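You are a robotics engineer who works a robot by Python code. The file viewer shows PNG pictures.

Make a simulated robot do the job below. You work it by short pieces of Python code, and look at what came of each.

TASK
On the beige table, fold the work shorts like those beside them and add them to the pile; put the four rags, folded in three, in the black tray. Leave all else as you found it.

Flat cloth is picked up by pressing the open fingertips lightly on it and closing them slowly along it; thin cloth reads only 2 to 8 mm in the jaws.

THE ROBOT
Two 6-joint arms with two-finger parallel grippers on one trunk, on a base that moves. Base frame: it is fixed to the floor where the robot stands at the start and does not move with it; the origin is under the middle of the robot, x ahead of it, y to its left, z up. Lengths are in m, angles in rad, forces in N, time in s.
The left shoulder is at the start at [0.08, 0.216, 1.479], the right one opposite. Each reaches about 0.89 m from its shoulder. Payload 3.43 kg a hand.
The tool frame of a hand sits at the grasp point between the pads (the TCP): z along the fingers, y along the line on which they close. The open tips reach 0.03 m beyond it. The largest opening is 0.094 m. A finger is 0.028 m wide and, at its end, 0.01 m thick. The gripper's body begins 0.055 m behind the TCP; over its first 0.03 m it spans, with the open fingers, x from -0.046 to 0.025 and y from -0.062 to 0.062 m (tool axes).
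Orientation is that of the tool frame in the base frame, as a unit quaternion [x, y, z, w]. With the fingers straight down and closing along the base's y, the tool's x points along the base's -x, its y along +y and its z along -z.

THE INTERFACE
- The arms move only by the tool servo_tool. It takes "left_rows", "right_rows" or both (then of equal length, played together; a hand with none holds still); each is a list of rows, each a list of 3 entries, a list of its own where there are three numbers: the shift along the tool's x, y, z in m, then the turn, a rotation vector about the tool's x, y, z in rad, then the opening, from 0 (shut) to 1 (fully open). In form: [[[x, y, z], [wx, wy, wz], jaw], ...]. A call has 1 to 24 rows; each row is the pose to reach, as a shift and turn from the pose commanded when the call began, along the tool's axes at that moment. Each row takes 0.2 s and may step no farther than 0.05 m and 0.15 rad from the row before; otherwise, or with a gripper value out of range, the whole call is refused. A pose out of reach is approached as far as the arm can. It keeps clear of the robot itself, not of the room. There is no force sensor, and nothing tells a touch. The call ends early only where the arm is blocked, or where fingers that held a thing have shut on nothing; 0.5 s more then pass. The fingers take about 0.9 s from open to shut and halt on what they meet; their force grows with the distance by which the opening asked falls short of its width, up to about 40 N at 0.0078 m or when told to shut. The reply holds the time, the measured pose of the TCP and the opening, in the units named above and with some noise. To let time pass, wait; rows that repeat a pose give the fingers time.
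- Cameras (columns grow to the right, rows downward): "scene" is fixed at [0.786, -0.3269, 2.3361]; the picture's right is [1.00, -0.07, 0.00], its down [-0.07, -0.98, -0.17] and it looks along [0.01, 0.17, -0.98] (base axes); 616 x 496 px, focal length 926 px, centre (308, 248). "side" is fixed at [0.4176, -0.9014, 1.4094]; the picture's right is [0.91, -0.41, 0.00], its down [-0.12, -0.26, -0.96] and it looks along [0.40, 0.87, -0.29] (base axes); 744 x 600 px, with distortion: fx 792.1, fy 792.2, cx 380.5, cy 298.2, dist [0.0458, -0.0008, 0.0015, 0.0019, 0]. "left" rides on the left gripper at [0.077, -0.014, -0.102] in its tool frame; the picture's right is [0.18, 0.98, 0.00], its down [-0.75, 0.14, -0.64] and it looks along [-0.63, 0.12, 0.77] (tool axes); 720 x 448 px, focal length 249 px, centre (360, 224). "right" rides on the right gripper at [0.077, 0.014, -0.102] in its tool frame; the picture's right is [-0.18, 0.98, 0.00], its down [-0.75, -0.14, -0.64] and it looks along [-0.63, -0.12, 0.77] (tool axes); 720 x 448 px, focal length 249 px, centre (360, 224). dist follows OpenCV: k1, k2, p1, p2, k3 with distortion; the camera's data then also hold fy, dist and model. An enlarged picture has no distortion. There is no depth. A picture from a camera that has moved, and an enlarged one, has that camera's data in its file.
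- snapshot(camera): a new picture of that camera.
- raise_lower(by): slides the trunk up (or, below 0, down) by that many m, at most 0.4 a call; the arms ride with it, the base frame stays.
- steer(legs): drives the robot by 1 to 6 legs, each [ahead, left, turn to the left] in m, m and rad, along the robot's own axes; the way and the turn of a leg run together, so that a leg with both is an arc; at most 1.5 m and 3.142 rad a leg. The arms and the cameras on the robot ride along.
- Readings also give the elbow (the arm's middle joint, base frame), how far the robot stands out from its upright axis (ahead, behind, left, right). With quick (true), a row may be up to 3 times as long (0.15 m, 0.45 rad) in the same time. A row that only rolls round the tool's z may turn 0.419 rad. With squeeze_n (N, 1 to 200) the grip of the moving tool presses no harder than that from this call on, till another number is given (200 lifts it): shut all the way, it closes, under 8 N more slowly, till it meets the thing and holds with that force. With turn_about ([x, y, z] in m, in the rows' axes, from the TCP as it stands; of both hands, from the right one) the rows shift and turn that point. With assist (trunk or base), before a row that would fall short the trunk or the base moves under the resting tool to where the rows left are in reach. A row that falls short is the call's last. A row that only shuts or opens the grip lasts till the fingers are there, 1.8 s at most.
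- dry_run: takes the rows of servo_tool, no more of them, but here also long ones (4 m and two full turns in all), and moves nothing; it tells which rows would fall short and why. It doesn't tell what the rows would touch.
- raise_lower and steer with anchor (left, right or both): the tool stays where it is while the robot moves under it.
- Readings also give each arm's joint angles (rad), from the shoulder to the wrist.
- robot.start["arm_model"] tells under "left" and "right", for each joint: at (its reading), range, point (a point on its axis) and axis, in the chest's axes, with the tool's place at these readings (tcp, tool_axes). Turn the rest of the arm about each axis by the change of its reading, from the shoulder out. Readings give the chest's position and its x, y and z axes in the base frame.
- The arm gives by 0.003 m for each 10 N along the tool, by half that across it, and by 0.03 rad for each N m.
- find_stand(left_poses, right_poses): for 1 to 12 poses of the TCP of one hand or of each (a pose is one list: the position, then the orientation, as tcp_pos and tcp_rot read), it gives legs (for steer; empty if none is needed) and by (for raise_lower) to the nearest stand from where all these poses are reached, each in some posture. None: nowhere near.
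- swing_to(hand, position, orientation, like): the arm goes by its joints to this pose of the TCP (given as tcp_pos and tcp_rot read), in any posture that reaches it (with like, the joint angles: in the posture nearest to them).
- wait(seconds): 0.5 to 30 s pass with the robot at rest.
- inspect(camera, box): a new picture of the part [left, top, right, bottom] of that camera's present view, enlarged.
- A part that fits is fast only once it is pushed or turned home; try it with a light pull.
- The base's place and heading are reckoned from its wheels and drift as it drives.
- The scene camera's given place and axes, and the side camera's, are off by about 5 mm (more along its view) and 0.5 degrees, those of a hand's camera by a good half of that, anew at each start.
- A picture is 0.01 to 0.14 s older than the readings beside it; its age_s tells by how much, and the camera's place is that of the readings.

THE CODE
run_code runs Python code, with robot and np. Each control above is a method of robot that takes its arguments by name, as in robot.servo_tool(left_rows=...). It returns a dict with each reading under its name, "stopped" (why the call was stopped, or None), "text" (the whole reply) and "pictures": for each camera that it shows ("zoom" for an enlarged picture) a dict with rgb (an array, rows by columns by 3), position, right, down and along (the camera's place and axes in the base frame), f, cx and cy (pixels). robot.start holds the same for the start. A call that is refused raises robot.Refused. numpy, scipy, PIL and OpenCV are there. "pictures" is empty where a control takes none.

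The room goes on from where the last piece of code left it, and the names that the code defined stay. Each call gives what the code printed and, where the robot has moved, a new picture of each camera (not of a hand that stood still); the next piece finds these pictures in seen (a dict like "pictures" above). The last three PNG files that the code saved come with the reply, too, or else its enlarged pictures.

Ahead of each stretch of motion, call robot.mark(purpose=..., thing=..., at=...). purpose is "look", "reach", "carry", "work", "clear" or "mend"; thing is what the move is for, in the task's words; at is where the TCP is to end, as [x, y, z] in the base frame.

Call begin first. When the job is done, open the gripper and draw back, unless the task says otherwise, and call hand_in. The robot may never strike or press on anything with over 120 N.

Request:
begin()

```text
The code runs in /workdir/runs/start0.
t: 0.0
left_tcp_pos: [0.5664, 0.1011, 0.9997]
left_tcp_rot: [0.0, 1.0, 0.0, 0.0]
left_gripper_width: 0.0939
left_joint angles: [-0.232, 0.422, 0.0, 1.395, 0.0, -1.817, 0.23]
left_elbow: [0.258, 0.174, 1.164]
right_tcp_pos: [0.4001, -0.2292, 0.9998]
right_tcp_rot: [-0.001, 1.0, 0.0, -0.001]
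right_gripper_width: 0.0939
right_joint angles: [0.042, -0.065, 0.0, 2.037, 0.0, -1.974, -0.045]
right_elbow: [0.094, -0.216, 1.115]
trunk travel left (down, up): [-0.81, 0.03]
robot x, y, heading: [0.0005, -0.0028, 0.0]
stands out: [0.61, 0.33, 0.3, 0.3]
chest position: [0.0003, -0.0, 1.4787]
chest axes: [[1.0, 0.0, -0.0002], [0.0, 1.0, 0.0], [0.0002, 0.0, 1.0]]
at 0 s; pictures: scene, right, left, side
```

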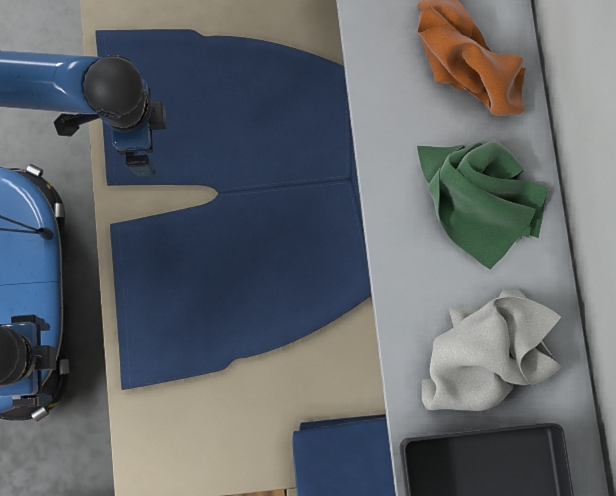

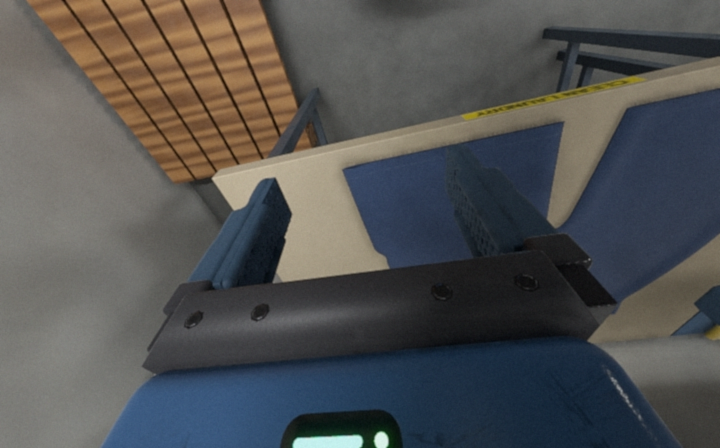

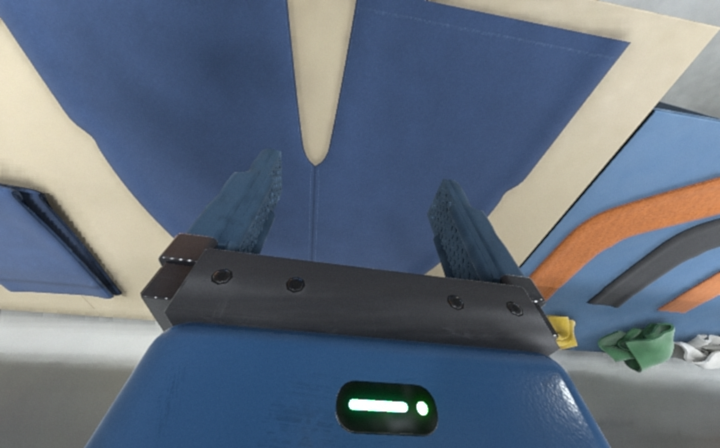

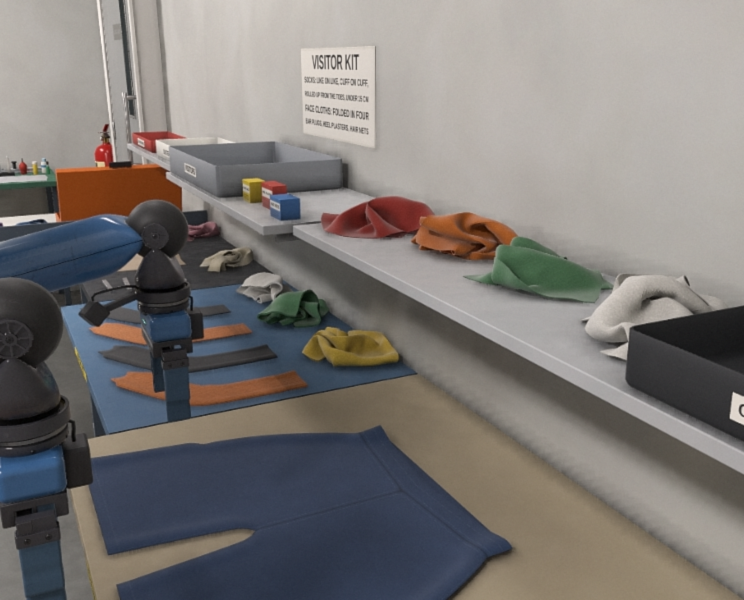

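```python
import json
print(robot.start.keys())
print(robot.start['text'] if 'text' in robot.start else '')
print(robot.start['arm_model'])
for k,v in robot.start['pictures'].items():
    print(k,{a:(b if a!='rgb' else b.shape) for a,b in v.items()})
from PIL import Image
r=robot.inspect(camera='scene',box=[250,380,450,496]); Image.fromarray(r['pictures']['zoom']['rgb']).save('a.png')
r=robot.inspect(camera='left',box=[0,150,200,330]); Image.fromarray(r['pictures']['zoom']['rgb']).save('b.png')
r=robot.inspect(camera='side',box=[300,170,744,470]); Image.fromarray(r['pictures']['zoom']['rgb']).save('c.png')
```

```text
dict_keys(['stopped', 'text', 't', 'left_tcp_pos', 'left_tcp_rot', 'left_gripper_width', 'left_joint angles', 'left_elbow', 'right_tcp_pos', 'right_tcp_rot', 'right_gripper_width', 'right_joint angles', 'right_elbow', 'trunk travel left (down, up)', 'robot x, y, heading', 'stands out', 'chest position', 'chest axes', 'pictures', 'arm_model'])
t: 0.0
left_tcp_pos: [0.5664, 0.1011, 0.9997]
left_tcp_rot: [0.0, 1.0, 0.0, 0.0]
left_gripper_width: 0.0939
left_joint angles: [-0.232, 0.422, 0.0, 1.395, 0.0, -1.817, 0.23]
left_elbow: [0.258, 0.174, 1.164]
right_tcp_pos: [0.4001, -0.2292, 0.9998]
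right_tcp_rot: [-0.001, 1.0, 0.0, -0.001]
right_gripper_width: 0.0939
right_joint angles: [0.042, -0.065, 0.0, 2.037, 0.0, -1.974, -0.045]
right_elbow: [0.094, -0.216, 1.115]
trunk travel left (down, up): [-0.81, 0.03]
robot x, y, heading: [0.0005, -0.0028, 0.0]
stands out: [0.61, 0.33, 0.3, 0.3]
chest position: [0.0003, -0.0, 1.4787]
chest axes: [[1.0, 0.0, -0.0002], [0.0, 1.0, 0.0], [0.0002, 0.0, 1.0]]
{'left': {'at': [-0.23126, 0.42272, 0.0, 1.39399, 0.0, -1.81671, 0.23108], 'range': [[-1.8675, 1.8675], [-1.15192, 2.16421], [0.0, 0.0], [0.03491, 2.56563], [-2.86234, 2.86234], [-2.00713, 2.00713], [-3.00197, 3.00197]], 'point': [[0.0797, 0.2157, 0.1021], [0.0797, 0.2157, 0.0002], [0.1231, 0.2054, -0.0989], [0.2573, 0.1738, -0.3151], [0.3621, 0.1492, -0.3262], [0.5659, 0.1012, -0.2736], [0.5659, 0.1011, -0.3436]], 'axis': [[-0.0002, 0.0, 1.0], [-0.2293, -0.9734, 0.0], [0.0, 0.0, 0.0], [-0.2293, -0.9734, 0.0], [-0.944, 0.2224, -0.2437], [-0.2293, -0.9734, 0.0], [-0.0003, 0.0, 1.0]], 'slides': [False, False, False, False, False, False, False], 'tcp': [0.566, 0.1011, -0.4786], 'tool_axes': [[-1.0, 0.0002, -0.0003], [0.0002, 1.0, 0.0], [0.0003, 0.0, -1.0]]}, 'right': {'at': [0.04241, -0.0644, 0.0, 2.03732, 0.00017, -1.97362, -0.04485], 'range': [[-1.8675, 1.8675], [-1.15192, 2.16421], [0.0, 0.0], [0.03491, 2.56563], [-2.86234, 2.86234], [-2.00713, 2.00713], [-3.00197, 3.00197]], 'point': [[0.0797, -0.2156, 0.1021], [0.0797, -0.2156, 0.0002], [0.0727, -0.2153, -0.1083], [0.0933, -0.2162, -0.3638], [0.2012, -0.2208, -0.3581], [0.3998, -0.2292, -0.2736], [0.3997, -0.2292, -0.3436]], 'axis': [[0.0002, 0.0, -1.0], [-0.0424, -0.9991, 0.0], [0.0, 0.0, 0.0], [-0.0424, -0.9991, 0.0], [0.9193, -0.039, 0.3915], [-0.0423, -0.9991, -0.0002], [-0.0006, 0.0002, -1.0]], 'slides': [False, False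, False, False, False, False, False], 'tcp': [0.3997, -0.2291, -0.4786], 'tool_axes': [[-1.0, -0.0026, 0.0006], [-0.0026, 1.0, 0.0002], [-0.0006, 0.0002, -1.0]]}}
scene {'position': array([ 0.786 , -0.3269,  2.3361]), 'right': array([ 0.9974, -0.0725,  0.    ]), 'down': array([-0.0714, -0.9822, -0.1739]), 'along': array([ 0.0126,  0.1734, -0.9848]), 'f': 925.5, 'cx': 308.0, 'cy': 248.0, 'age_s': 0.033, 'rgb': (496, 616, 3)}
right {'position': array([ 0.3224, -0.215 ,  1.1018]), 'right': array([1.816e-01, 9.834e-01, 9.000e-04]), 'down': array([ 0.7544, -0.1399,  0.6413]), 'along': array([ 0.6308, -0.1158, -0.7673]), 'f': 248.7, 'cx': 360.0, 'cy': 224.0, 'age_s': 0.022, 'rgb': (448, 720, 3)}
left {'position': array([0.4895, 0.0861, 1.1013]), 'right': array([-0.1838,  0.9829,  0.001 ]), 'down': array([0.7536, 0.1403, 0.6421]), 'along': array([ 0.631 ,  0.1188, -0.7666]), 'f': 248.7, 'cx': 360.0, 'cy': 224.0, 'age_s': 0.022, 'rgb': (448, 720, 3)}
side {'position': array([ 0.4176, -0.9014,  1.4094]), 'right': array([ 0.9105, -0.4134,  0.    ]), 'down': array([-0.1194, -0.2631, -0.9574]), 'along': array([ 0.3958,  0.8717, -0.2889]), 'f': 792.1, 'cx': 380.5, 'cy': 298.2, 'fy': 792.2, 'dist': array([ 0.0458, -0.0008,  0.0015,  0.0019,  0.    ]), 'model': 'radial', 'age_s': 0.043, 'rgb': (600, 744, 3)}
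at 0 s; pictures: a.png, b.png, c.png
```

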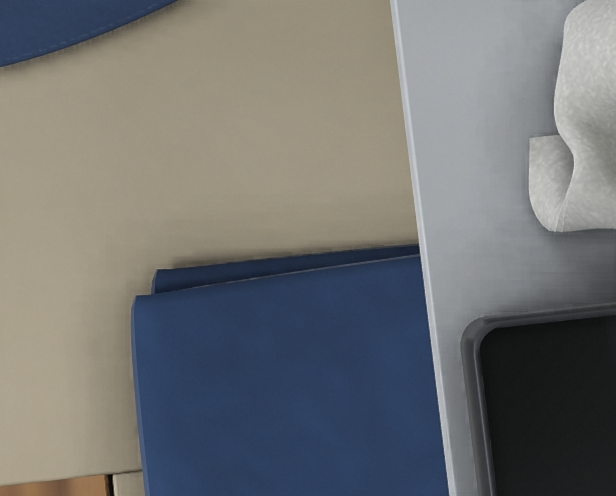

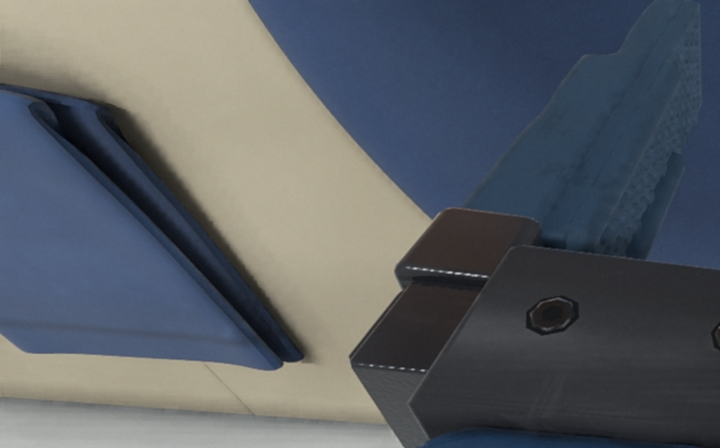

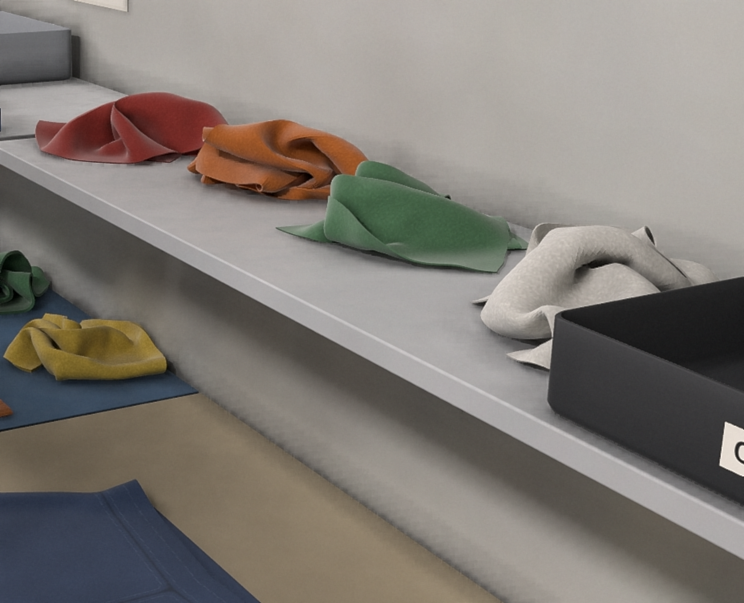

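```python
import cv2
from scipy.spatial.transform import Rotation as Rot
np.set_printoptions(precision=4,suppress=True)
P0=robot.start['pictures']
def ray(c,u,v):
    x=(u-c['cx'])/c['f']; y=(v-c['cy'])/c.get('fy',c['f'])
    if 'dist' in c and c['dist'] is not None:
        K=np.array([[c['f'],0,c['cx']],[0,c.get('fy',c['f']),c['cy']],[0,0,1.]])
        x,y=cv2.undistortPoints(np.array([[[u,v]]],float),K,np.array(c['dist'],float))[0,0]
    d=np.array(c['right'])*x+np.array(c['down'])*y+np.array(c['along'])
    return np.array(c['position'],float),d/np.linalg.norm(d)
def onz(c,u,v,z):
    o,d=ray(c,u,v); return o+d*(z-o[2])/d[2]
def proj(c,p):
    q=np.asarray(p,float)-np.array(c['position'])
    z=q@np.array(c['along']); x=q@np.array(c['right'])/z; y=q@np.array(c['down'])/z
    if 'dist' in c and c['dist'] is not None:
        k1,k2,p1,p2,k3=c['dist']; r2=x*x+y*y; s=1+k1*r2+k2*r2*r2+k3*r2**3
        x,y=x*s+2*p1*x*y+p2*(r2+2*x*x), y*s+p1*(r2+2*y*y)+2*p2*x*y
    return np.stack([c['cx']+c['f']*x,c['cy']+c.get('fy',c['f'])*y],-1)
def tri(*obs):
    A=np.zeros((3,3));b=np.zeros(3);R=[]
    for c,u,v in obs:
        o,d=ray(c,u,v);M=np.eye(3)-np.outer(d,d);A+=M;b+=M@o;R.append((o,M))
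    p=np.linalg.solve(A,b)
    return p,[round(float(np.linalg.norm(M@(p-o))),4) for o,M in R]
def zoom(cam,box,name=None):
    z=robot.inspect(camera=cam,box=[int(b) for b in box])['pictures']['zoom']
    if name: Image.fromarray(z['rgb']).save(name)
    return z
S=P0['scene'];D=P0['side'];L=P0['left'];Rr=P0['right']
print('crotch',tri((S,218,193),(D,255,531),(L,316,165)))
print('hem inner L',tri((S,106,185),(D,108,554)))
print('hem inner R',tri((S,111,224),(D,118,585),(Rr,563,123)))
print('hem outer L',tri((S,96,30),(L,629,42)))
print('hem outer R',tri((S,122,389),(Rr,343,169)))
print('green tip',tri((S,417,146),(D,465,277)))
z1=zoom('side',[0,380,372,600],'a.png')
z2=zoom('side',[300,380,600,600],'b.png')
z3=zoom('scene',[380,0,616,300],'c.png')
```

```text
crotch (array([0.6589, 0.0548, 0.7781]), [0.001, 0.0007, 0.001])
hem inner L (array([0.4666, 0.0825, 0.7796]), [0.0009, 0.0009])
hem inner R (array([0.4713, 0.0158, 0.7774]), [0.0019, 0.0019, 0.0034])
hem outer L (array([0.4579, 0.3683, 0.7785]), [0.0004, 0.0004])
hem outer R (array([ 0.4808, -0.2682,  0.783 ]), [0.0002, 0.0002])
green tip (array([0.961 , 0.0161, 1.1203]), [0.0016, 0.0016])
at 0 s; pictures: a.png, b.png, c.png
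```

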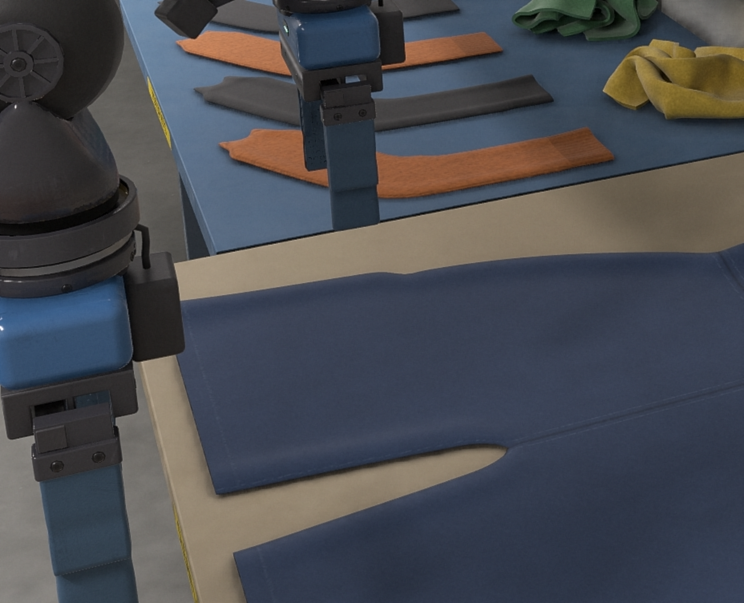

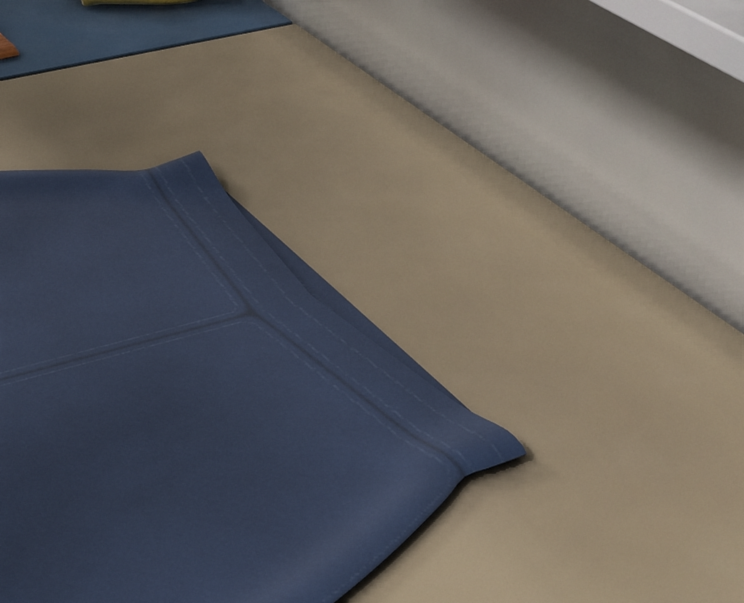

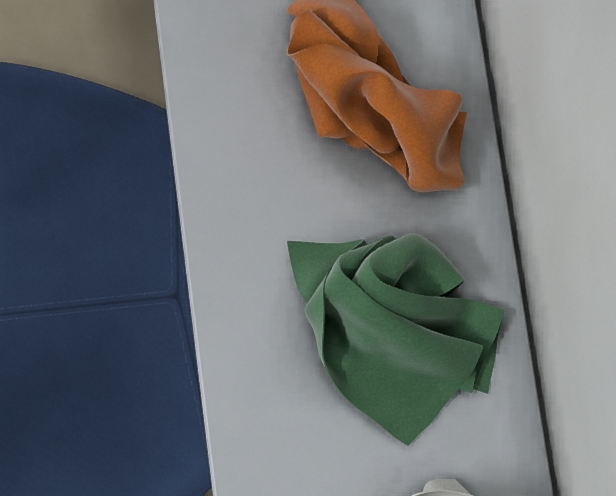

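```python
def ortho(c,z,xr=(0.35,1.25),yr=(-1.0,0.55),res=0.002,grid=True):
    # image: up = +x, left = +y
    xs=np.arange(xr[1],xr[0],-res); ys=np.arange(yr[1],yr[0],-res)
    X,Y=np.meshgrid(xs,ys,indexing='ij')
    Pp=np.stack([X,Y,np.full_like(X,z)],-1)
    uv=proj(c,Pp).astype(np.float32)
    dep=(Pp-np.array(c['position']))@np.array(c['along'])
    uv[dep<0.01]=-10
    im=cv2.remap(c['rgb'],uv[...,0]-0.5,uv[...,1]-0.5,cv2.INTER_LINEAR)
    im=np.ascontiguousarray(im)
    if grid:
        ov=im.copy()
        for x in np.arange(np.ceil(xr[0]*10)/10,xr[1],0.1):
            r=int(round((xr[1]-x)/res)); cv2.line(ov,(0,r),(im.shape[1],r),(255,255,0),1); cv2.putText(im,'%.1f'%x,(2,r-2),0,0.4,(255,0,0),1);cv2.putText(ov,'%.1f'%x,(2,r-2),0,0.4,(255,0,0),1)
        for y in np.arange(np.ceil(yr[0]*10)/10,yr[1],0.1):
            k=int(round((yr[1]-y)/res)); cv2.line(ov,(k,0),(k,im.shape[0]),(255,255,0),1); cv2.putText(im,'%.1f'%y,(k+2,12),0,0.4,(255,0,0),1);cv2.putText(ov,'%.1f'%y,(k+2,12),0,0.4,(255,0,0),1)
        im=cv2.addWeighted(im,0.7,ov,0.3,0)
    return im
def save(im,n): Image.fromarray(im).save(n)
save(ortho(S,0.778,res=0.0015),'a.png');save(ortho(D,0.778,res=0.0015),'b.png');save(ortho(L,0.778,res=0.0015),'c.png')
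```

```text
at 0 s; pictures: a.png, b.png, c.png
```

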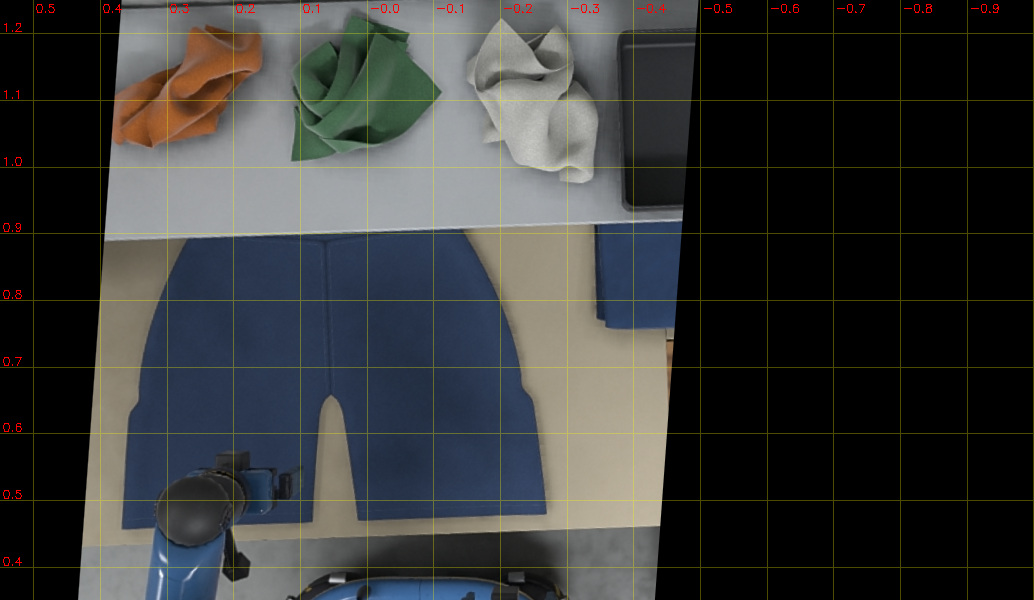

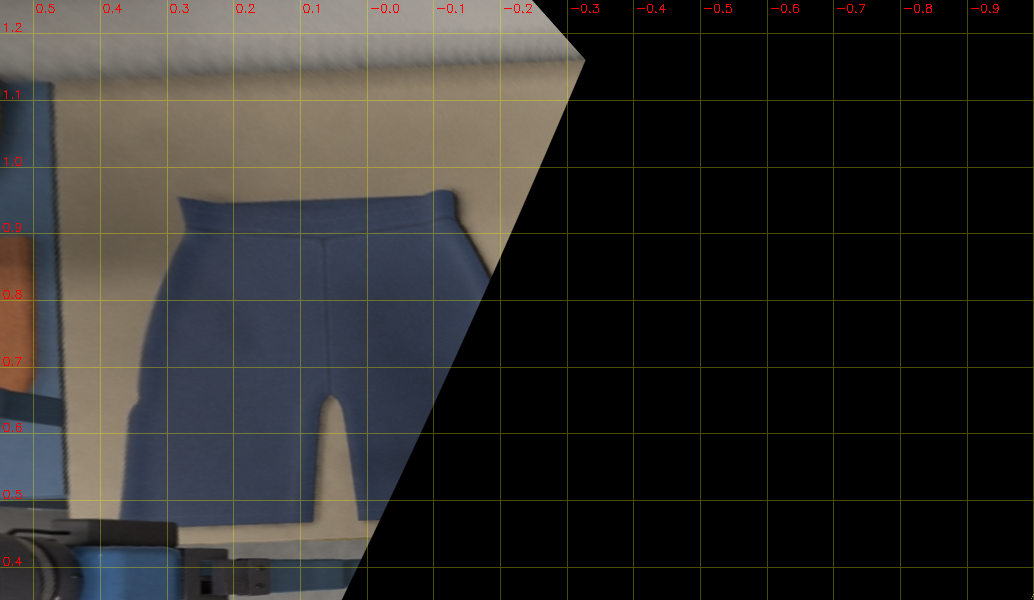

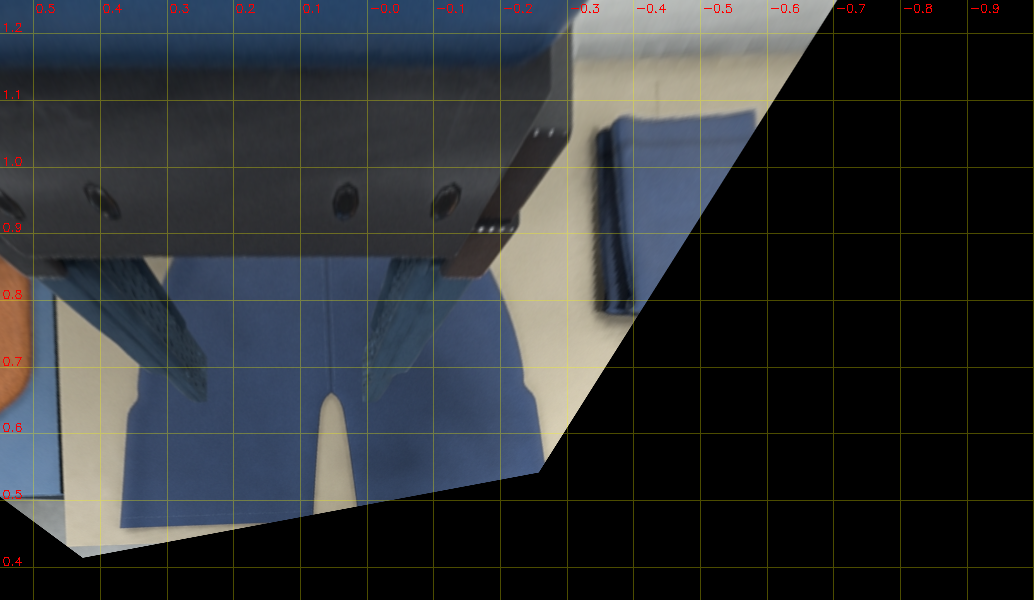

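```python
import time, os
print(os.cpu_count())
za=zoom('right',[0,0,360,224],'a.png')
zb=zoom('right',[440,0,720,175],'b.png')
zc=zoom('side',[560,250,744,480],'c.png')
```

```text
2
at 0 s; pictures: a.png, b.png, c.png
```

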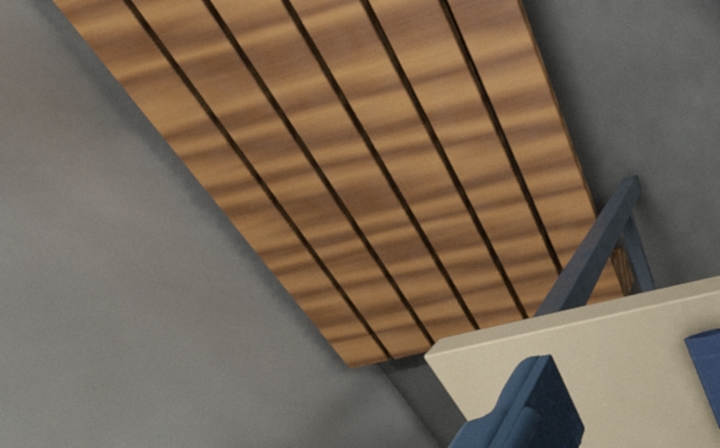

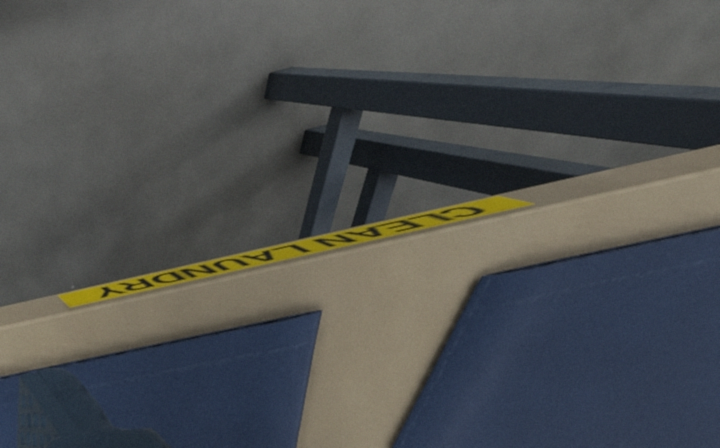

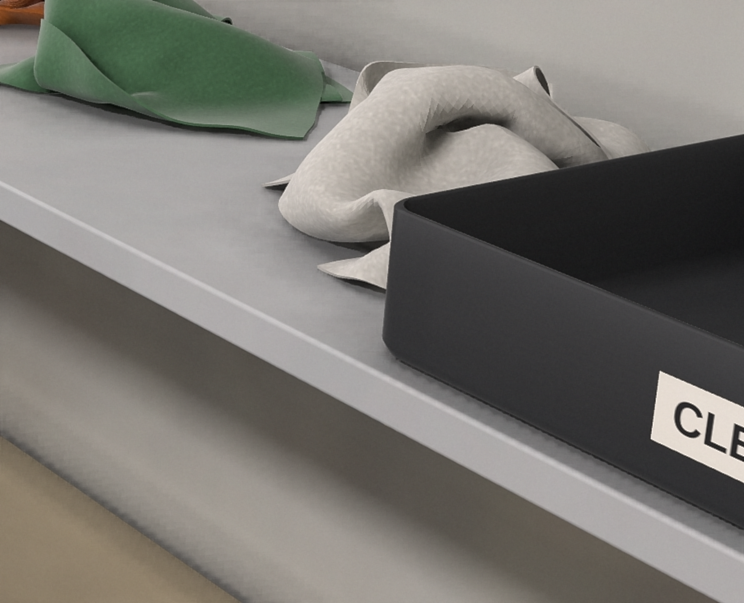

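```python
print('right leg foot',onz(za,632,178,0),' left leg foot',onz(zb,268,98,0),onz(zb,275,70,0))
print('table corner R',onz(za,425,357,0.773))
for h in (0.1,0.15,0.3,0.45):
    print(h,'bench',onz(za,348,366,h),onz(za,55,0,h),onz(za,520,0,h),onz(za,620,295,h), 'scene',onz(S,250,493,h))
# shelf edge: intersect planes
def plane(c,a,b):
    o,d1=ray(c,*a);_,d2=ray(c,*b);n=np.cross(d1,d2);n/=np.linalg.norm(n);return n,n@o
n1,k1=plane(S,(337,0),(395,496)); n2,k2=plane(zc,(0,183),(744,568))
for y in (0.3,0,-0.4):
    print('shelf top edge',np.linalg.solve(np.array([n1,n2,[0,1,0]]),[k1,k2,y]))
o,d=ray(zc,300,375);print('shelf lower edge',o+d*(0.885-o[0])/d[0]); o,d=ray(zc,300,340);print('shelf upper edge',o+d*(0.885-o[0])/d[0])
print('tray rim corner',tri((S,403,441),(zc,398,205)))
print('tray rim',onz(S,401,439,1.18),onz(S,563,423,1.18),onz(S,572,496,1.18),onz(S,405,496,1.18))
print('wall',onz(S,533,20,1.115),onz(S,600,480,1.115))
save(ortho(Rr,0.0,xr=(-0.4,1.3),yr=(-1.7,0.8),res=0.003),'a.png')
save(ortho(S,1.12,xr=(0.8,1.2),yr=(-0.5,0.3),res=0.0008),'b.png')
save(ortho(D,1.12,xr=(0.8,1.2),yr=(-0.5,0.6),res=0.001),'c.png')
```

```text
right leg foot [ 0.5092 -0.4262  0.    ]  left leg foot [0.5006 0.4166 0.    ] [0.4697 0.4173 0.    ]
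table corner R [ 0.4654 -0.4652  0.773 ]
0.1 bench [ 0.7474 -1.1646  0.1   ] [ 0.1055 -1.1859  0.1   ] [ 0.2318 -0.5019  0.1   ] [ 0.6986 -0.4959  0.1   ] scene [ 0.6367 -0.5049  0.1   ]
0.15 bench [ 0.7261 -1.1172  0.15  ] [ 0.1163 -1.1374  0.15  ] [ 0.2363 -0.4875  0.15  ] [ 0.6798 -0.4818  0.15  ] scene [ 0.6401 -0.5009  0.15  ]
0.3 bench [ 0.6625 -0.9751  0.3   ] [ 0.1488 -0.992   0.3   ] [ 0.2499 -0.4446  0.3   ] [ 0.6235 -0.4398  0.3   ] scene [ 0.6501 -0.489   0.3   ]
0.45 bench [ 0.5989 -0.8329  0.45  ] [ 0.1813 -0.8467  0.45  ] [ 0.2634 -0.4016  0.45  ] [ 0.5671 -0.3977  0.45  ] scene [ 0.6601 -0.4771  0.45  ]
shelf top edge [0.8655 0.3    1.1221]
shelf top edge [0.8749 0.     1.1217]
shelf top edge [ 0.8875 -0.4     1.1211]
shelf lower edge [ 0.885  -0.3556  1.1082]
shelf upper edge [ 0.885  -0.354   1.1212]
tray rim corner (array([ 0.9022, -0.3732,  1.1756]), [0.0032, 0.0032])
tray rim [ 0.8971 -0.3683  1.18  ] [ 1.0972 -0.3636  1.18  ] [ 1.0976 -0.4507  1.18  ] [ 0.8959 -0.4361  1.18  ]
wall [1.1395 0.1887 1.115 ] [ 1.1534 -0.4405  1.115 ]
at 0 s; pictures: a.png, b.png, c.png
```

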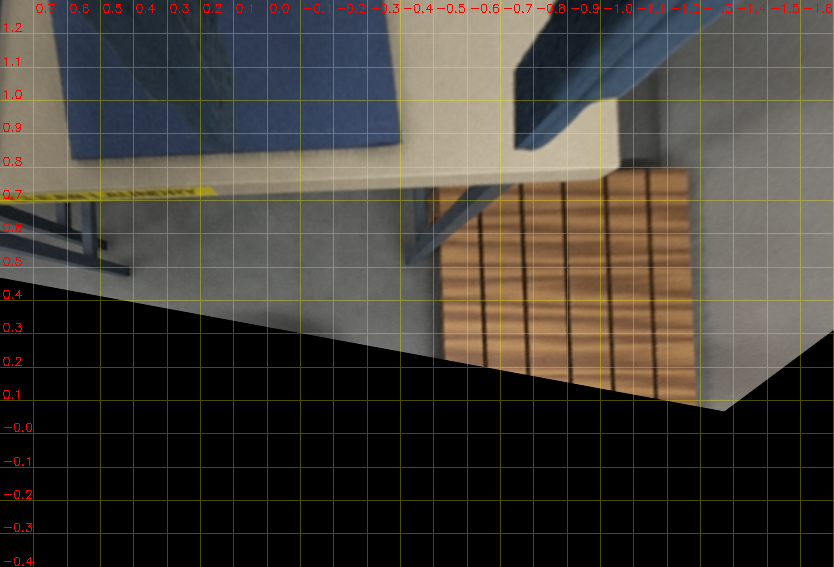

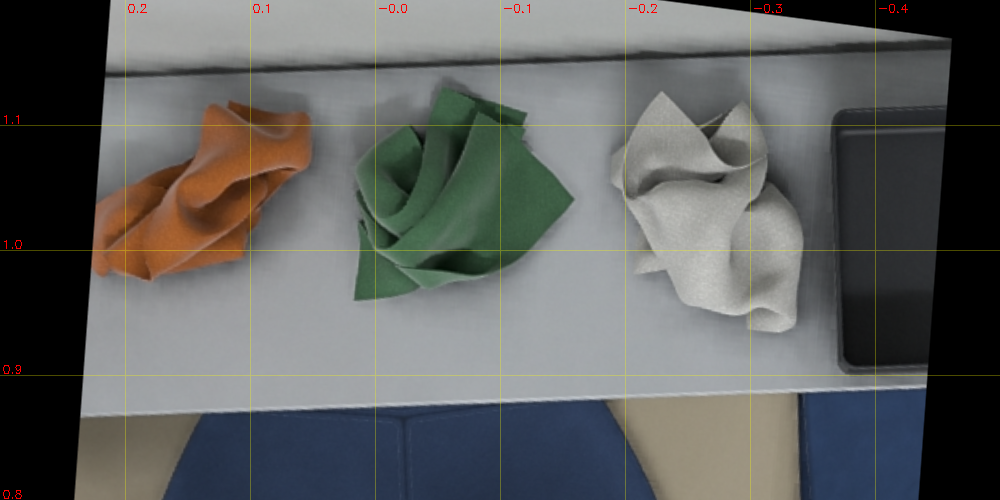

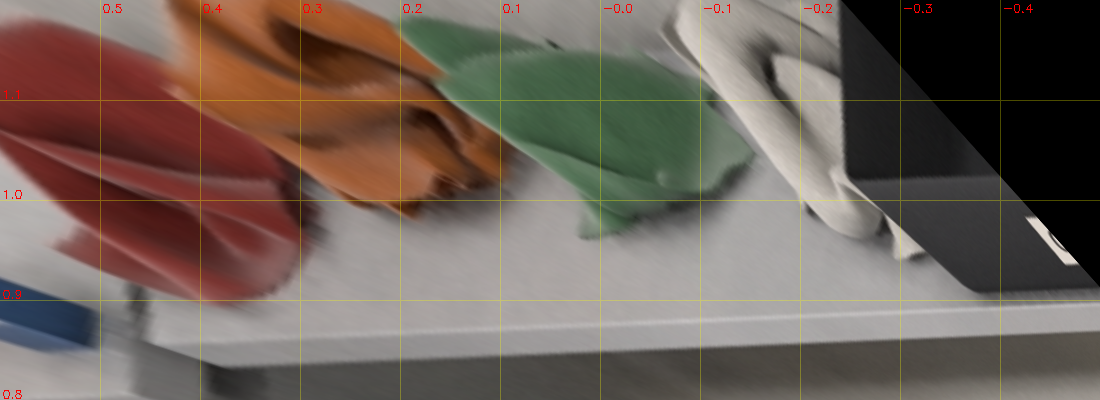

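```python
za=zoom('side',[120,290,260,440],'a.png')
zb=zoom('scene',[0,140,200,440],'b.png')
zc=zoom('left',[0,170,130,310],'c.png')
print({k:v for k,v in za.items() if k!='rgb'})
```

```text
{'position': array([ 0.4176, -0.9014,  1.4094]), 'right': array([ 0.9105, -0.4134,  0.    ]), 'down': array([-0.1194, -0.2631, -0.9574]), 'along': array([ 0.3958,  0.8717, -0.2889]), 'f': 3190.9, 'cx': 1137.3, 'cy': 33.3, 'age_s': 0.043}
at 0 s; pictures: a.png, b.png, c.png
```

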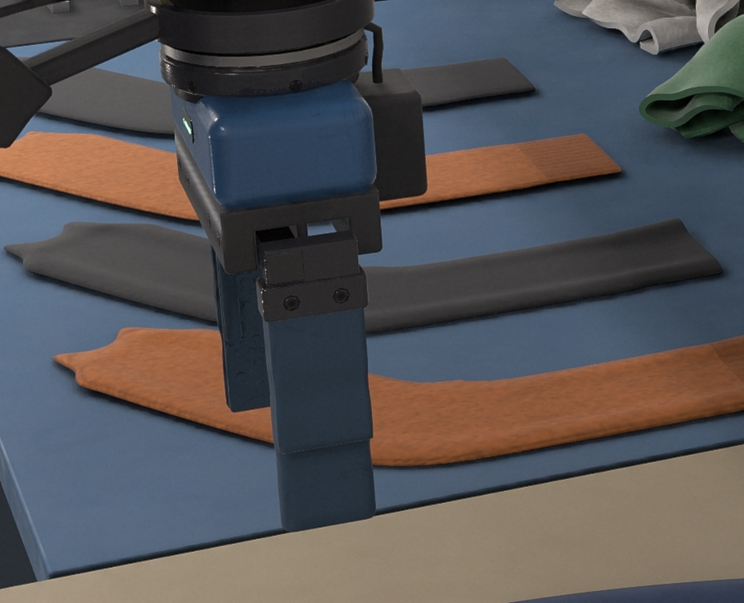

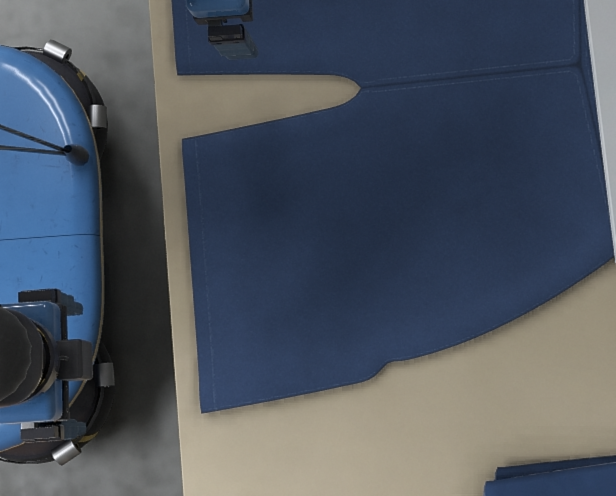

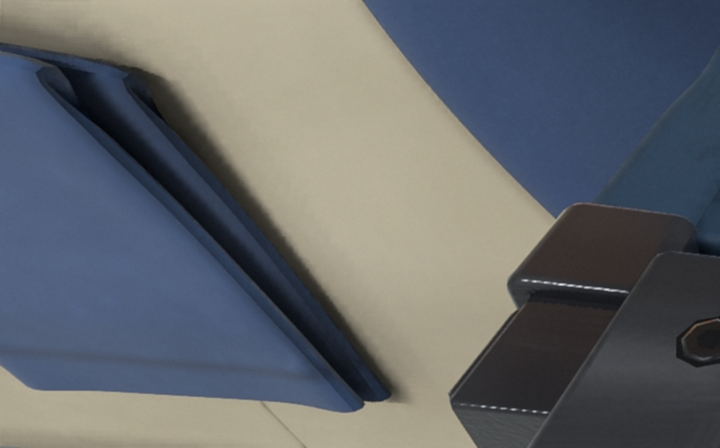

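```python
AM=robot.start['arm_model']
def fk(h,q):
    m=AM[h];R=np.eye(3);t=np.zeros(3);pts=[]
    for i in range(7):
        p=np.array(m['point'][i]);a=np.array(m['axis'][i]);pts.append(R@p+t)
        if np.linalg.norm(a)<0.5: continue
        Ri=Rot.from_rotvec(a/np.linalg.norm(a)*(q[i]-m['at'][i])).as_matrix()
        t=t+R@(p-Ri@p);R=R@Ri
    return R@np.array(m['tcp'])+t,R@np.array(m['tool_axes']).T,pts
# analytic IK (chest frame)
L1=np.linalg.norm(np.array(AM['left']['point'][3])-AM['left']['point'][1]);L2=np.linalg.norm(np.array(AM['left']['point'][5])-AM['left']['point'][3])
print(L1,L2)
for h in ('left','right'):
    m=AM[h];p=np.array(m['point']);u=p[3]-p[1];f=p[5]-p[3]
    print(h,'upper angle from down',np.arctan2(np.hypot(*u[:2]),-u[2]),'fore',np.arctan2(np.hypot(*f[:2]),-f[2]),m['at'])
from scipy.optimize import least_squares
def ikn(h,p,R,q0):
    idx=[0,1,3,4,5,6];rg=np.array(AM[h]['range'])[idx]
    def f(x):
        q=np.zeros(7);q[idx]=x;pp,RR,_=fk(h,q)
        return np.r_[pp-p,0.2*Rot.from_matrix(RR@R.T).as_rotvec()]
    x0=np.clip(np.array(q0)[idx],rg[:,0]+1e-3,rg[:,1]-1e-3)
    s=least_squares(f,x0,bounds=(rg[:,0],rg[:,1]),max_nfev=60)
    q=np.zeros(7);q[idx]=s.x
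    return q,np.linalg.norm(s.fun)
print(fk('left',robot.start['left_joint angles'])[0])
# table height from edges
n1,k1=plane(S,(81,0),(114,496)); n2,k2=plane(Rr,(216,179),(720,66))
for y in (0.3,0,-0.4): print('front edge',np.linalg.solve(np.array([n1,n2,[0,1,0]]),[k1,k2,y]))
print('pile corners',tri((S,293,432),(zc,40,72)),tri((S,300,424),(zc,130,75)))
for z in (0.8,0.81,0.82): print(z,onz(zc,360,408,z),onz(zc,37,388,z),onz(zc,390,398,z-0.02))
```

```text
0.36429584131581844 0.3197295263187308
left upper angle from down 0.5246379461869869 fore 1.7009607821482293 [-0.23126, 0.42272, 0.0, 1.39399, 0.0, -1.81671, 0.23108]
right upper angle from down 0.03738155855488032 fore 1.8567634353704001 [0.04241, -0.0644, 0.0, 2.03732, 0.00017, -1.97362, -0.04485]
[ 0.5657  0.1008 -0.4786]
front edge [0.4346 0.3    0.7689]
front edge [0.4456 0.     0.7752]
front edge [ 0.4602 -0.4     0.7835]
pile corners (array([ 0.7617, -0.3564,  0.807 ]), [0.0028, 0.0028]) (array([ 0.7737, -0.3447,  0.7881]), [0.0028, 0.0028])
0.8 [ 1.03   -0.3403  0.8   ] [ 1.0432 -0.5325  0.8   ] [ 1.049  -0.3431  0.78  ]
0.81 [ 1.0121 -0.3262  0.81  ] [ 1.0248 -0.5119  0.81  ] [ 1.0316 -0.3297  0.79  ]
0.82 [ 0.9941 -0.312   0.82  ] [ 1.0064 -0.4914  0.82  ] [ 1.0142 -0.3163  0.8   ]
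at 0 s; pictures: none, as the robot has not moved
```

```python
lib='''
import numpy as np
from scipy.spatial.transform import Rotation as Rot, Slerp
from scipy.interpolate import PchipInterpolator, CubicSpline
def Rx(a): return Rot.from_rotvec([a,0,0]).as_matrix()
def Ry(a): return Rot.from_rotvec([0,a,0]).as_matrix()
def Rz(a): return Rot.from_rotvec([0,0,a]).as_matrix()
DN=np.diag([-1.,1,-1]);rad=np.radians
def Rd(yaw=0,tilt=0,lean=0,spin=0):
    # degrees. yaw about z; lean about the yawed x (+: fingers to +y); tilt (+: fingers forward); spin about the fingers (seen from above: ccw)
    return Rz(rad(yaw))@Rx(rad(lean))@Ry(-rad(tilt))@Rz(rad(spin))@DN
LO=np.array([-1.8675,-1.15192,0.03491,-2.86234,-2.00713,-3.00197]);HI=np.array([1.8675,2.16421,2.56563,2.86234,2.00713,3.00197])
A1,A2=0.3643,0.31973
def ik(h,p,R,base,zs,prev=None):
    s=1 if h=='left' else -1
    B=Rz(base[2]);o=np.array([base[0],base[1],zs])
    pl=B.T@(np.array(p)-o);Rl=B.T@R
    sh=np.array([0.0797,s*0.2157,0]);w=pl-0.205*Rl[:,2];d=w-sh
    psi=np.arctan2(d[1],d[0]);r=np.hypot(d[0],d[1])
    if abs(psi)>1.8675: psi=psi-np.sign(psi)*np.pi;r=-r
    dist=np.linalg.norm(d)
    c=(dist**2-A1**2-A2**2)/(2*A1*A2);b=np.arccos(np.clip(c,-1,1))
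    a1=np.arctan2(r,-d[2])-np.arctan2(A2*np.sin(b),A1+A2*np.cos(b))
    q2=a1-0.1019;q4=b+0.2177
    F=Rz(psi)@Ry(-(q2+q4));M=F.T@Rl@DN
    be=np.arccos(np.clip(M[2,2],-1,1));al=np.arctan2(M[1,2],M[0,2]);ga=np.arctan2(M[2,1],-M[2,0])
    wr=lambda a:(a+np.pi)%(2*np.pi)-np.pi
    sols=[np.array([s*psi,q2,q4,s*al,-be,s*ga]),np.array([s*psi,q2,q4,s*wr(al+np.pi),be,s*wr(ga+np.pi)])]
    q=sols[0] if prev is None else min(sols,key=lambda x:np.abs(x-prev).sum())
    el=sh+Rz(psi)@np.array([A1*np.sin(a1),0,-A1*np.cos(a1)])
    W=lambda x:B@x+o
    return dict(q=q,dist=dist,margin=min((q-LO).min(),(HI-q).min()),sh=W(sh),el=W(el),wr=W(w),p=np.array(p),R=R,h=h)
def spheres(k):
    out=[]
    for t in np.linspace(0.2,1,6): out.append((*(k['sh']+(k['el']-k['sh'])*t),0.06))
    for t in np.linspace(0.15,1,7): out.append((*(k['el']+(k['wr']-k['el'])*t),0.05))
    s=1 if k['h']=='left' else -1
    for c,r in (((0,0,-0.14),0.045),((-0.01,0.03,-0.085),0.038),((-0.01,-0.03,-0.085),0.038),((0.082,-s*0.014,-0.108),0.03),((0,0,-0.03),0.025),((0,0,0.015),0.016)):
        out.append((*(k['p']+k['R']@np.array(c)),r))
    return np.array(out)
def selfgap(a,b):
    A=spheres(a);B=spheres(b)
    return (np.linalg.norm(A[:,None,:3]-B[None,:,:3],axis=2)-A[:,None,3]-B[None,:,3]).min()
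def shelfgap(k):
    A=spheres(k);dx=np.maximum(0.875-0.032*A[:,1]-A[:,0],0);dz=np.maximum(np.maximum(1.105-A[:,2],A[:,2]-1.122),0)
    return (np.hypot(dx,dz)-A[:,3]).min()
def tablegap(k):
    A=spheres(k)[:-2];dx=np.maximum(0.445-0.033*A[:,1]-A[:,0],0);dz=np.maximum(A[:,2]-0.775,0)
    return (np.hypot(dx,dz)-A[:,3]).min()
def tcp_at(tip,R):
    # TCP so that the lowest edge of the shut fingertips is at tip
    cx=-0.014*np.clip(R[2,0]/0.15,-1,1)
    p=np.array(tip,float)-R@np.array([cx,0,0.03])
    p[2]=tip[2]-0.03*R[2,2]+0.014*abs(R[2,0])
    return p
'''
open('lib1.py','w').write(lib);exec(lib)
st=robot.start
for h in ('left','right'):
    k=ik(h,st[h+'_tcp_pos'],Rot.from_quat(st[h+'_tcp_rot']).as_matrix(),(0,0,0),1.4787);print(k['q'],st[h+'_joint angles'],k['el'])
print('base front',onz(S,64,300,0.25),onz(S,60,210,0.08),onz(S,35,171,0.08),onz(S,65,366,0.08),onz(S,40,414,0.08), onz(S,46,233,0.3))
def rep(pl,Rl,pr,Rr_,base,zs):
    a=ik('left',pl,Rl,base,zs);b=ik('right',pr,Rr_,base,zs)
    return 'L d%.3f m%.2f q%s | R d%.3f m%.2f q%s | self %.3f shelf %.3f %.3f table %.3f'%(a['dist'],a['margin'],np.round(a['q'],1),b['dist'],b['margin'],np.round(b['q'],1),selfgap(a,b),shelfgap(a),shelfgap(b),min(tablegap(a),tablegap(b)))
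for th in (0,-15):
  for by in (0.3,0.4,0.5):
    for zs in (1.3,1.36):
      Rl=Rd(2,38);R2=Rd(2,0)
      print(th,by,zs,rep(tcp_at((0.92,0.23,0.775),Rl),Rl,tcp_at((0.5,0.32,0.775),R2),R2,(0.13,by,rad(th)),zs))
```

```text
[-0.2313  0.4242  1.3912  0.     -1.8153  0.2313] [-0.232, 0.422, 0.0, 1.395, 0.0, -1.817, 0.23] [0.2578 0.1738 1.1637]
[ 0.0421 -0.0626  2.0349 -0.0001 -1.9743 -0.0441] [0.042, -0.065, 0.0, 2.037, 0.0, -1.974, -0.045] [ 0.094  -0.2163  1.1147]
base front [ 0.2525 -0.0389  0.25  ] [0.2051 0.2111 0.08  ] [0.145 0.316 0.08 ] [ 0.2071 -0.1763  0.08  ] [ 0.1442 -0.2864  0.08  ] [0.2291 0.1082 0.3   ]
0 0.3 1.3 L d0.726 m0.18 q[-0.5  1.   0.2 -0.5 -0.7  0.8] | R d0.473 m0.10 q[-0.7  0.1  1.8 -0.  -1.9  0.6] | self 0.011 shelf 0.109 0.327 table 0.037
0 0.3 1.36 L d0.755 m0.18 q[-0.5  0.9  0.2 -0.5 -0.6  0.9] | R d0.512 m0.29 q[-0.7  0.   1.7 -0.  -1.7  0.6] | self 0.027 shelf 0.109 0.327 table 0.037
0 0.4 1.3 L d0.771 m0.18 q[-0.6  1.   0.2 -0.6 -0.8  0.9] | R d0.432 m0.09 q[-0.4 -0.1  2.  -0.  -1.9  0.4] | self 0.020 shelf 0.109 0.327 table 0.037
0 0.4 1.36 L d0.799 m0.18 q[-0.6  1.   0.2 -0.6 -0.7  1. ] | R d0.475 m0.28 q[-0.4 -0.1  1.8 -0.  -1.7  0.4] | self 0.037 shelf 0.109 0.327 table 0.037
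0 0.5 1.3 L d0.826 m0.18 q[-0.7  1.1  0.2 -0.6 -0.8  1. ] | R d0.412 m0.09 q[-0.1 -0.2  2.1 -0.  -1.9  0.1] | self 0.036 shelf 0.109 0.327 table 0.037
0 0.5 1.36 L d0.852 m0.18 q[-0.7  1.   0.2 -0.6 -0.8  1.1] | R d0.456 m0.28 q[-0.1 -0.2  1.9 -0.  -1.7  0.1] | self 0.046 shelf 0.109 0.327 table 0.037
-15 0.3 1.3 L d0.673 m0.55 q[-0.2  0.8  0.6 -0.4 -0.8  0.7] | R d0.517 m0.14 q[-0.9  0.2  1.6 -0.  -1.9  0.6] | self -0.036 shelf 0.109 0.327 table 0.037
-15 0.3 1.36 L d0.704 m0.18 q[-0.2  0.9  0.2 -0.6 -0.6  0.9] | R d0.553 m0.33 q[-0.9  0.2  1.5 -0.  -1.7  0.6] | self 0.040 shelf 0.109 0.327 table 0.037
-15 0.4 1.3 L d0.718 m0.18 q[-0.3  1.   0.2 -0.6 -0.7  1. ] | R d0.477 m0.11 q[-0.7  0.1  1.8 -0.  -1.9  0.4] | self 0.031 shelf 0.109 0.327 table 0.037
-15 0.4 1.36 L d0.747 m0.18 q[-0.3  0.9  0.2 -0.6 -0.7  1. ] | R d0.516 m0.29 q[-0.7  0.1  1.7 -0.  -1.7  0.4] | self 0.044 shelf 0.109 0.327 table 0.037
-15 0.5 1.3 L d0.773 m0.18 q[-0.5  1.   0.2 -0.6 -0.8  1.1] | R d0.456 m0.09 q[-0.4  0.   1.9 -0.  -1.9  0.1] | self 0.046 shelf 0.109 0.327 table 0.037
-15 0.5 1.36 L d0.801 m0.18 q[-0.5  1.   0.2 -0.7 -0.8  1.1] | R d0.497 m0.28 q[-0.4 -0.   1.7 -0.  -1.7  0.1] | self 0.056 shelf 0.109 0.327 table 0.037
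at 0 s; pictures: none, as the robot has not moved
```

```python
import itertools
C0=np.array([0.659,0.0548]);ang=rad(2.0);U=np.array([np.cos(ang),np.sin(ang)]);V=np.array([-U[1],U[0]])
def uv(u,v,z): return np.r_[C0+U*u+V*v,z]
def touv(p): d=np.array(p[:2])-C0;return np.array([d@U,d@V])
print([touv(p) for p in [(0.458,0.368),(0.4666,0.0825),(0.481,-0.268),(0.945,0.275),(0.905,0.272),(0.955,-0.13),(0.82,0.31)]])
res={}
for name,(vn,vf,z,ln) in dict(start=(0.265,0.16,0.775,0),mid=(0,0,0.92,10),end=(-0.255,-0.15,0.785,20)).items():
  out=[]
  for bx,by,th,zs,tf,tn in itertools.product((0.17,),np.arange(-0.1,0.45,0.05),(0,-10,-20,-30),(1.25,1.3,1.36,1.42,1.48),(40,),(0,20)):
    Rl=Rd(2,tf,ln*0.5);R2=Rd(2,tn,ln)
    a=ik('left',tcp_at(uv(0.255,vf,z-(0.03 if name=='mid' else 0)),Rl),Rl,(bx,by,rad(th)),zs);b=ik('right',tcp_at(uv(-0.15,vn,z),R2),R2,(bx,by,rad(th)),zs)
    if max(a['dist'],b['dist'])<0.675 and min(a['margin'],b['margin'])>0.08 and min(tablegap(a),tablegap(b))>0.02:
        out.append((round(by,2),th,zs,tn,round(selfgap(a,b),3),round(a['dist'],3)))
  res[name]=out
  best={}
  for o in out:
    if o[4]>best.get(o[:2],(0,0,0,0,-9))[4]: best[o[:2]]=o
  print(name);print([tuple(map(float,v)) for v in best.values() if v[4]>0])
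```

```text
[array([-0.1899,  0.32  ]), array([-0.1913,  0.0344]), array([-0.1892, -0.3164]), array([0.2935, 0.2101]), array([0.2534, 0.2085]), array([ 0.2894, -0.195 ]), array([0.1698, 0.2494])]
start
[(0.1, -10.0, 1.42, 20.0, 0.025, 0.668), (0.15, -20.0, 1.42, 20.0, 0.005, 0.649), (0.2, -20.0, 1.42, 20.0, 0.018, 0.659), (0.25, -10.0, 1.36, 20.0, 0.003, 0.665), (0.25, -20.0, 1.42, 20.0, 0.049, 0.673), (0.25, -30.0, 1.42, 20.0, 0.008, 0.646), (0.3, -20.0, 1.36, 20.0, 0.002, 0.652), (0.3, -30.0, 1.42, 20.0, 0.038, 0.661), (0.35, -10.0, 1.3, 20.0, 0.025, 0.674), (0.35, -20.0, 1.36, 20.0, 0.044, 0.673), (0.35, -30.0, 1.36, 20.0, 0.012, 0.642), (0.4, -20.0, 1.3, 20.0, 0.035, 0.665), (0.4, -30.0, 1.36, 20.0, 0.048, 0.665)]
mid
[(-0.05, 0.0, 1.48, 20.0, 0.023, 0.672), (0.0, 0.0, 1.42, 20.0, 0.027, 0.65), (0.0, -10.0, 1.48, 20.0, 0.029, 0.651), (0.0, -20.0, 1.48, 20.0, 0.016, 0.622), (0.0, -30.0, 1.48, 20.0, 0.002, 0.596), (0.05, 0.0, 1.42, 20.0, 0.054, 0.665), (0.05, -10.0, 1.48, 20.0, 0.061, 0.665), (0.05, -20.0, 1.48, 20.0, 0.047, 0.634), (0.05, -30.0, 1.48, 20.0, 0.035, 0.607), (0.1, 0.0, 1.36, 20.0, 0.051, 0.655), (0.1, -10.0, 1.42, 20.0, 0.061, 0.649), (0.1, -20.0, 1.48, 20.0, 0.077, 0.651), (0.1, -30.0, 1.48, 20.0, 0.06, 0.621), (0.15, -10.0, 1.42, 20.0, 0.09, 0.67), (0.15, -20.0, 1.48, 20.0, 0.106, 0.67), (0.15, -30.0, 1.48, 20.0, 0.082, 0.639), (0.2, -10.0, 1.36, 20.0, 0.087, 0.667), (0.2, -20.0, 1.42, 20.0, 0.094, 0.66), (0.2, -30.0, 1.48, 20.0, 0.108, 0.661), (0.25, -20.0, 1.36, 20.0, 0.096, 0.658), (0.25, -30.0, 1.42, 20.0, 0.102, 0.652), (0.3, -30.0, 1.36, 20.0, 0.106, 0.652)]
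end
[(-0.1, 0.0, 1.3, 20.0, 0.148, 0.668), (-0.1, -10.0, 1.36, 20.0, 0.157, 0.667), (-0.1, -20.0, 1.42, 20.0, 0.172, 0.674), (-0.1, -30.0, 1.42, 20.0, 0.154, 0.647), (-0.05, 0.0, 1.25, 20.0, 0.15, 0.665), (-0.05, -10.0, 1.3, 20.0, 0.153, 0.653), (-0.05, -20.0, 1.36, 20.0, 0.161, 0.653), (-0.05, -30.0, 1.42, 20.0, 0.172, 0.662), (0.0, -10.0, 1.25, 20.0, 0.159, 0.653), (0.0, -20.0, 1.36, 20.0, 0.179, 0.674), (0.0, -30.0, 1.36, 20.0, 0.167, 0.642), (0.05, -20.0, 1.3, 20.0, 0.178, 0.666), (0.05, -30.0, 1.36, 20.0, 0.182, 0.665), (0.1, -20.0, 1.25, 20.0, 0.183, 0.671), (0.1, -30.0, 1.3, 20.0, 0.183, 0.658), (0.15, -30.0, 1.25, 20.0, 0.188, 0.665)]
at 0 s; pictures: none, as the robot has not moved
```

```python
out=[]
def foldpose(s,tn,tf,yn,uf=0.255,un=-0.15):
    c=np.cos(np.pi*s);sn=np.sin(np.pi*s)
    Rl=Rd(2,tf,0);R2=Rd(2+yn*c,tn,20*s)
    return tcp_at(uv(uf,0.155*c,0.776+0.11*sn),Rl),Rl,tcp_at(uv(un,0.262*c,0.776+0.16*sn),R2),R2
for bx,by,th,zs,tf,tn,yn in itertools.product((0.17,0.2),(0.05,0.1,0.15),(-20,-27,-35),(1.3,1.34,1.38,1.42),(40,),(15,25,35),(0,15)):
    if np.hypot(0.47-bx,0.417-by)<0.385: continue
    g=9;dm=0;mg=9;tg=9
    for s in (0,0.15,0.3,0.5,0.75,1):
        pl,Rl,pr,R2=foldpose(s,tn,tf,yn)
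        a=ik('left',pl,Rl,(bx,by,rad(th)),zs);b=ik('right',pr,R2,(bx,by,rad(th)),zs)
        g=min(g,selfgap(a,b));dm=max(dm,a['dist']);mg=min(mg,a['margin'],b['margin']);tg=min(tg,tablegap(a),tablegap(b))
    if dm<0.68 and mg>0.03: out.append((round(g,3),bx,by,th,zs,tn,yn,round(dm,3),round(mg,2),round(tg,3)))
for o in sorted(out,reverse=True)[:15]: print(tuple(map(float,o)))
```

```text
(-0.063, 0.17, 0.15, -35.0, 1.34, 35.0, 0.0, 0.678, 0.29, 0.033)
(-0.065, 0.17, 0.05, -27.0, 1.38, 35.0, 0.0, 0.676, 0.27, 0.033)
(-0.066, 0.17, 0.05, -35.0, 1.42, 35.0, 0.0, 0.678, 0.18, 0.033)
(-0.067, 0.17, 0.15, -35.0, 1.34, 35.0, 15.0, 0.678, 0.29, 0.033)
(-0.068, 0.2, 0.1, -35.0, 1.34, 25.0, 0.0, 0.632, 0.21, 0.033)
(-0.069, 0.2, 0.1, -27.0, 1.34, 35.0, 15.0, 0.658, 0.2, 0.033)
(-0.069, 0.2, 0.1, -27.0, 1.34, 35.0, 0.0, 0.658, 0.2, 0.033)
(-0.069, 0.2, 0.05, -35.0, 1.42, 35.0, 0.0, 0.66, 0.14, 0.033)
(-0.069, 0.17, 0.05, -27.0, 1.38, 35.0, 15.0, 0.676, 0.31, 0.033)
(-0.069, 0.17, 0.05, -35.0, 1.38, 35.0, 15.0, 0.652, 0.23, 0.033)
(-0.07, 0.2, 0.1, -27.0, 1.34, 25.0, 0.0, 0.658, 0.21, 0.033)
(-0.07, 0.2, 0.05, -27.0, 1.38, 35.0, 0.0, 0.657, 0.22, 0.033)
(-0.071, 0.2, 0.05, -20.0, 1.34, 35.0, 0.0, 0.655, 0.18, 0.033)
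(-0.071, 0.2, 0.05, -27.0, 1.34, 35.0, 15.0, 0.632, 0.22, 0.033)
(-0.071, 0.2, 0.05, -35.0, 1.38, 35.0, 15.0, 0.633, 0.18, 0.033)
at 0 s; pictures: none, as the robot has not moved
```

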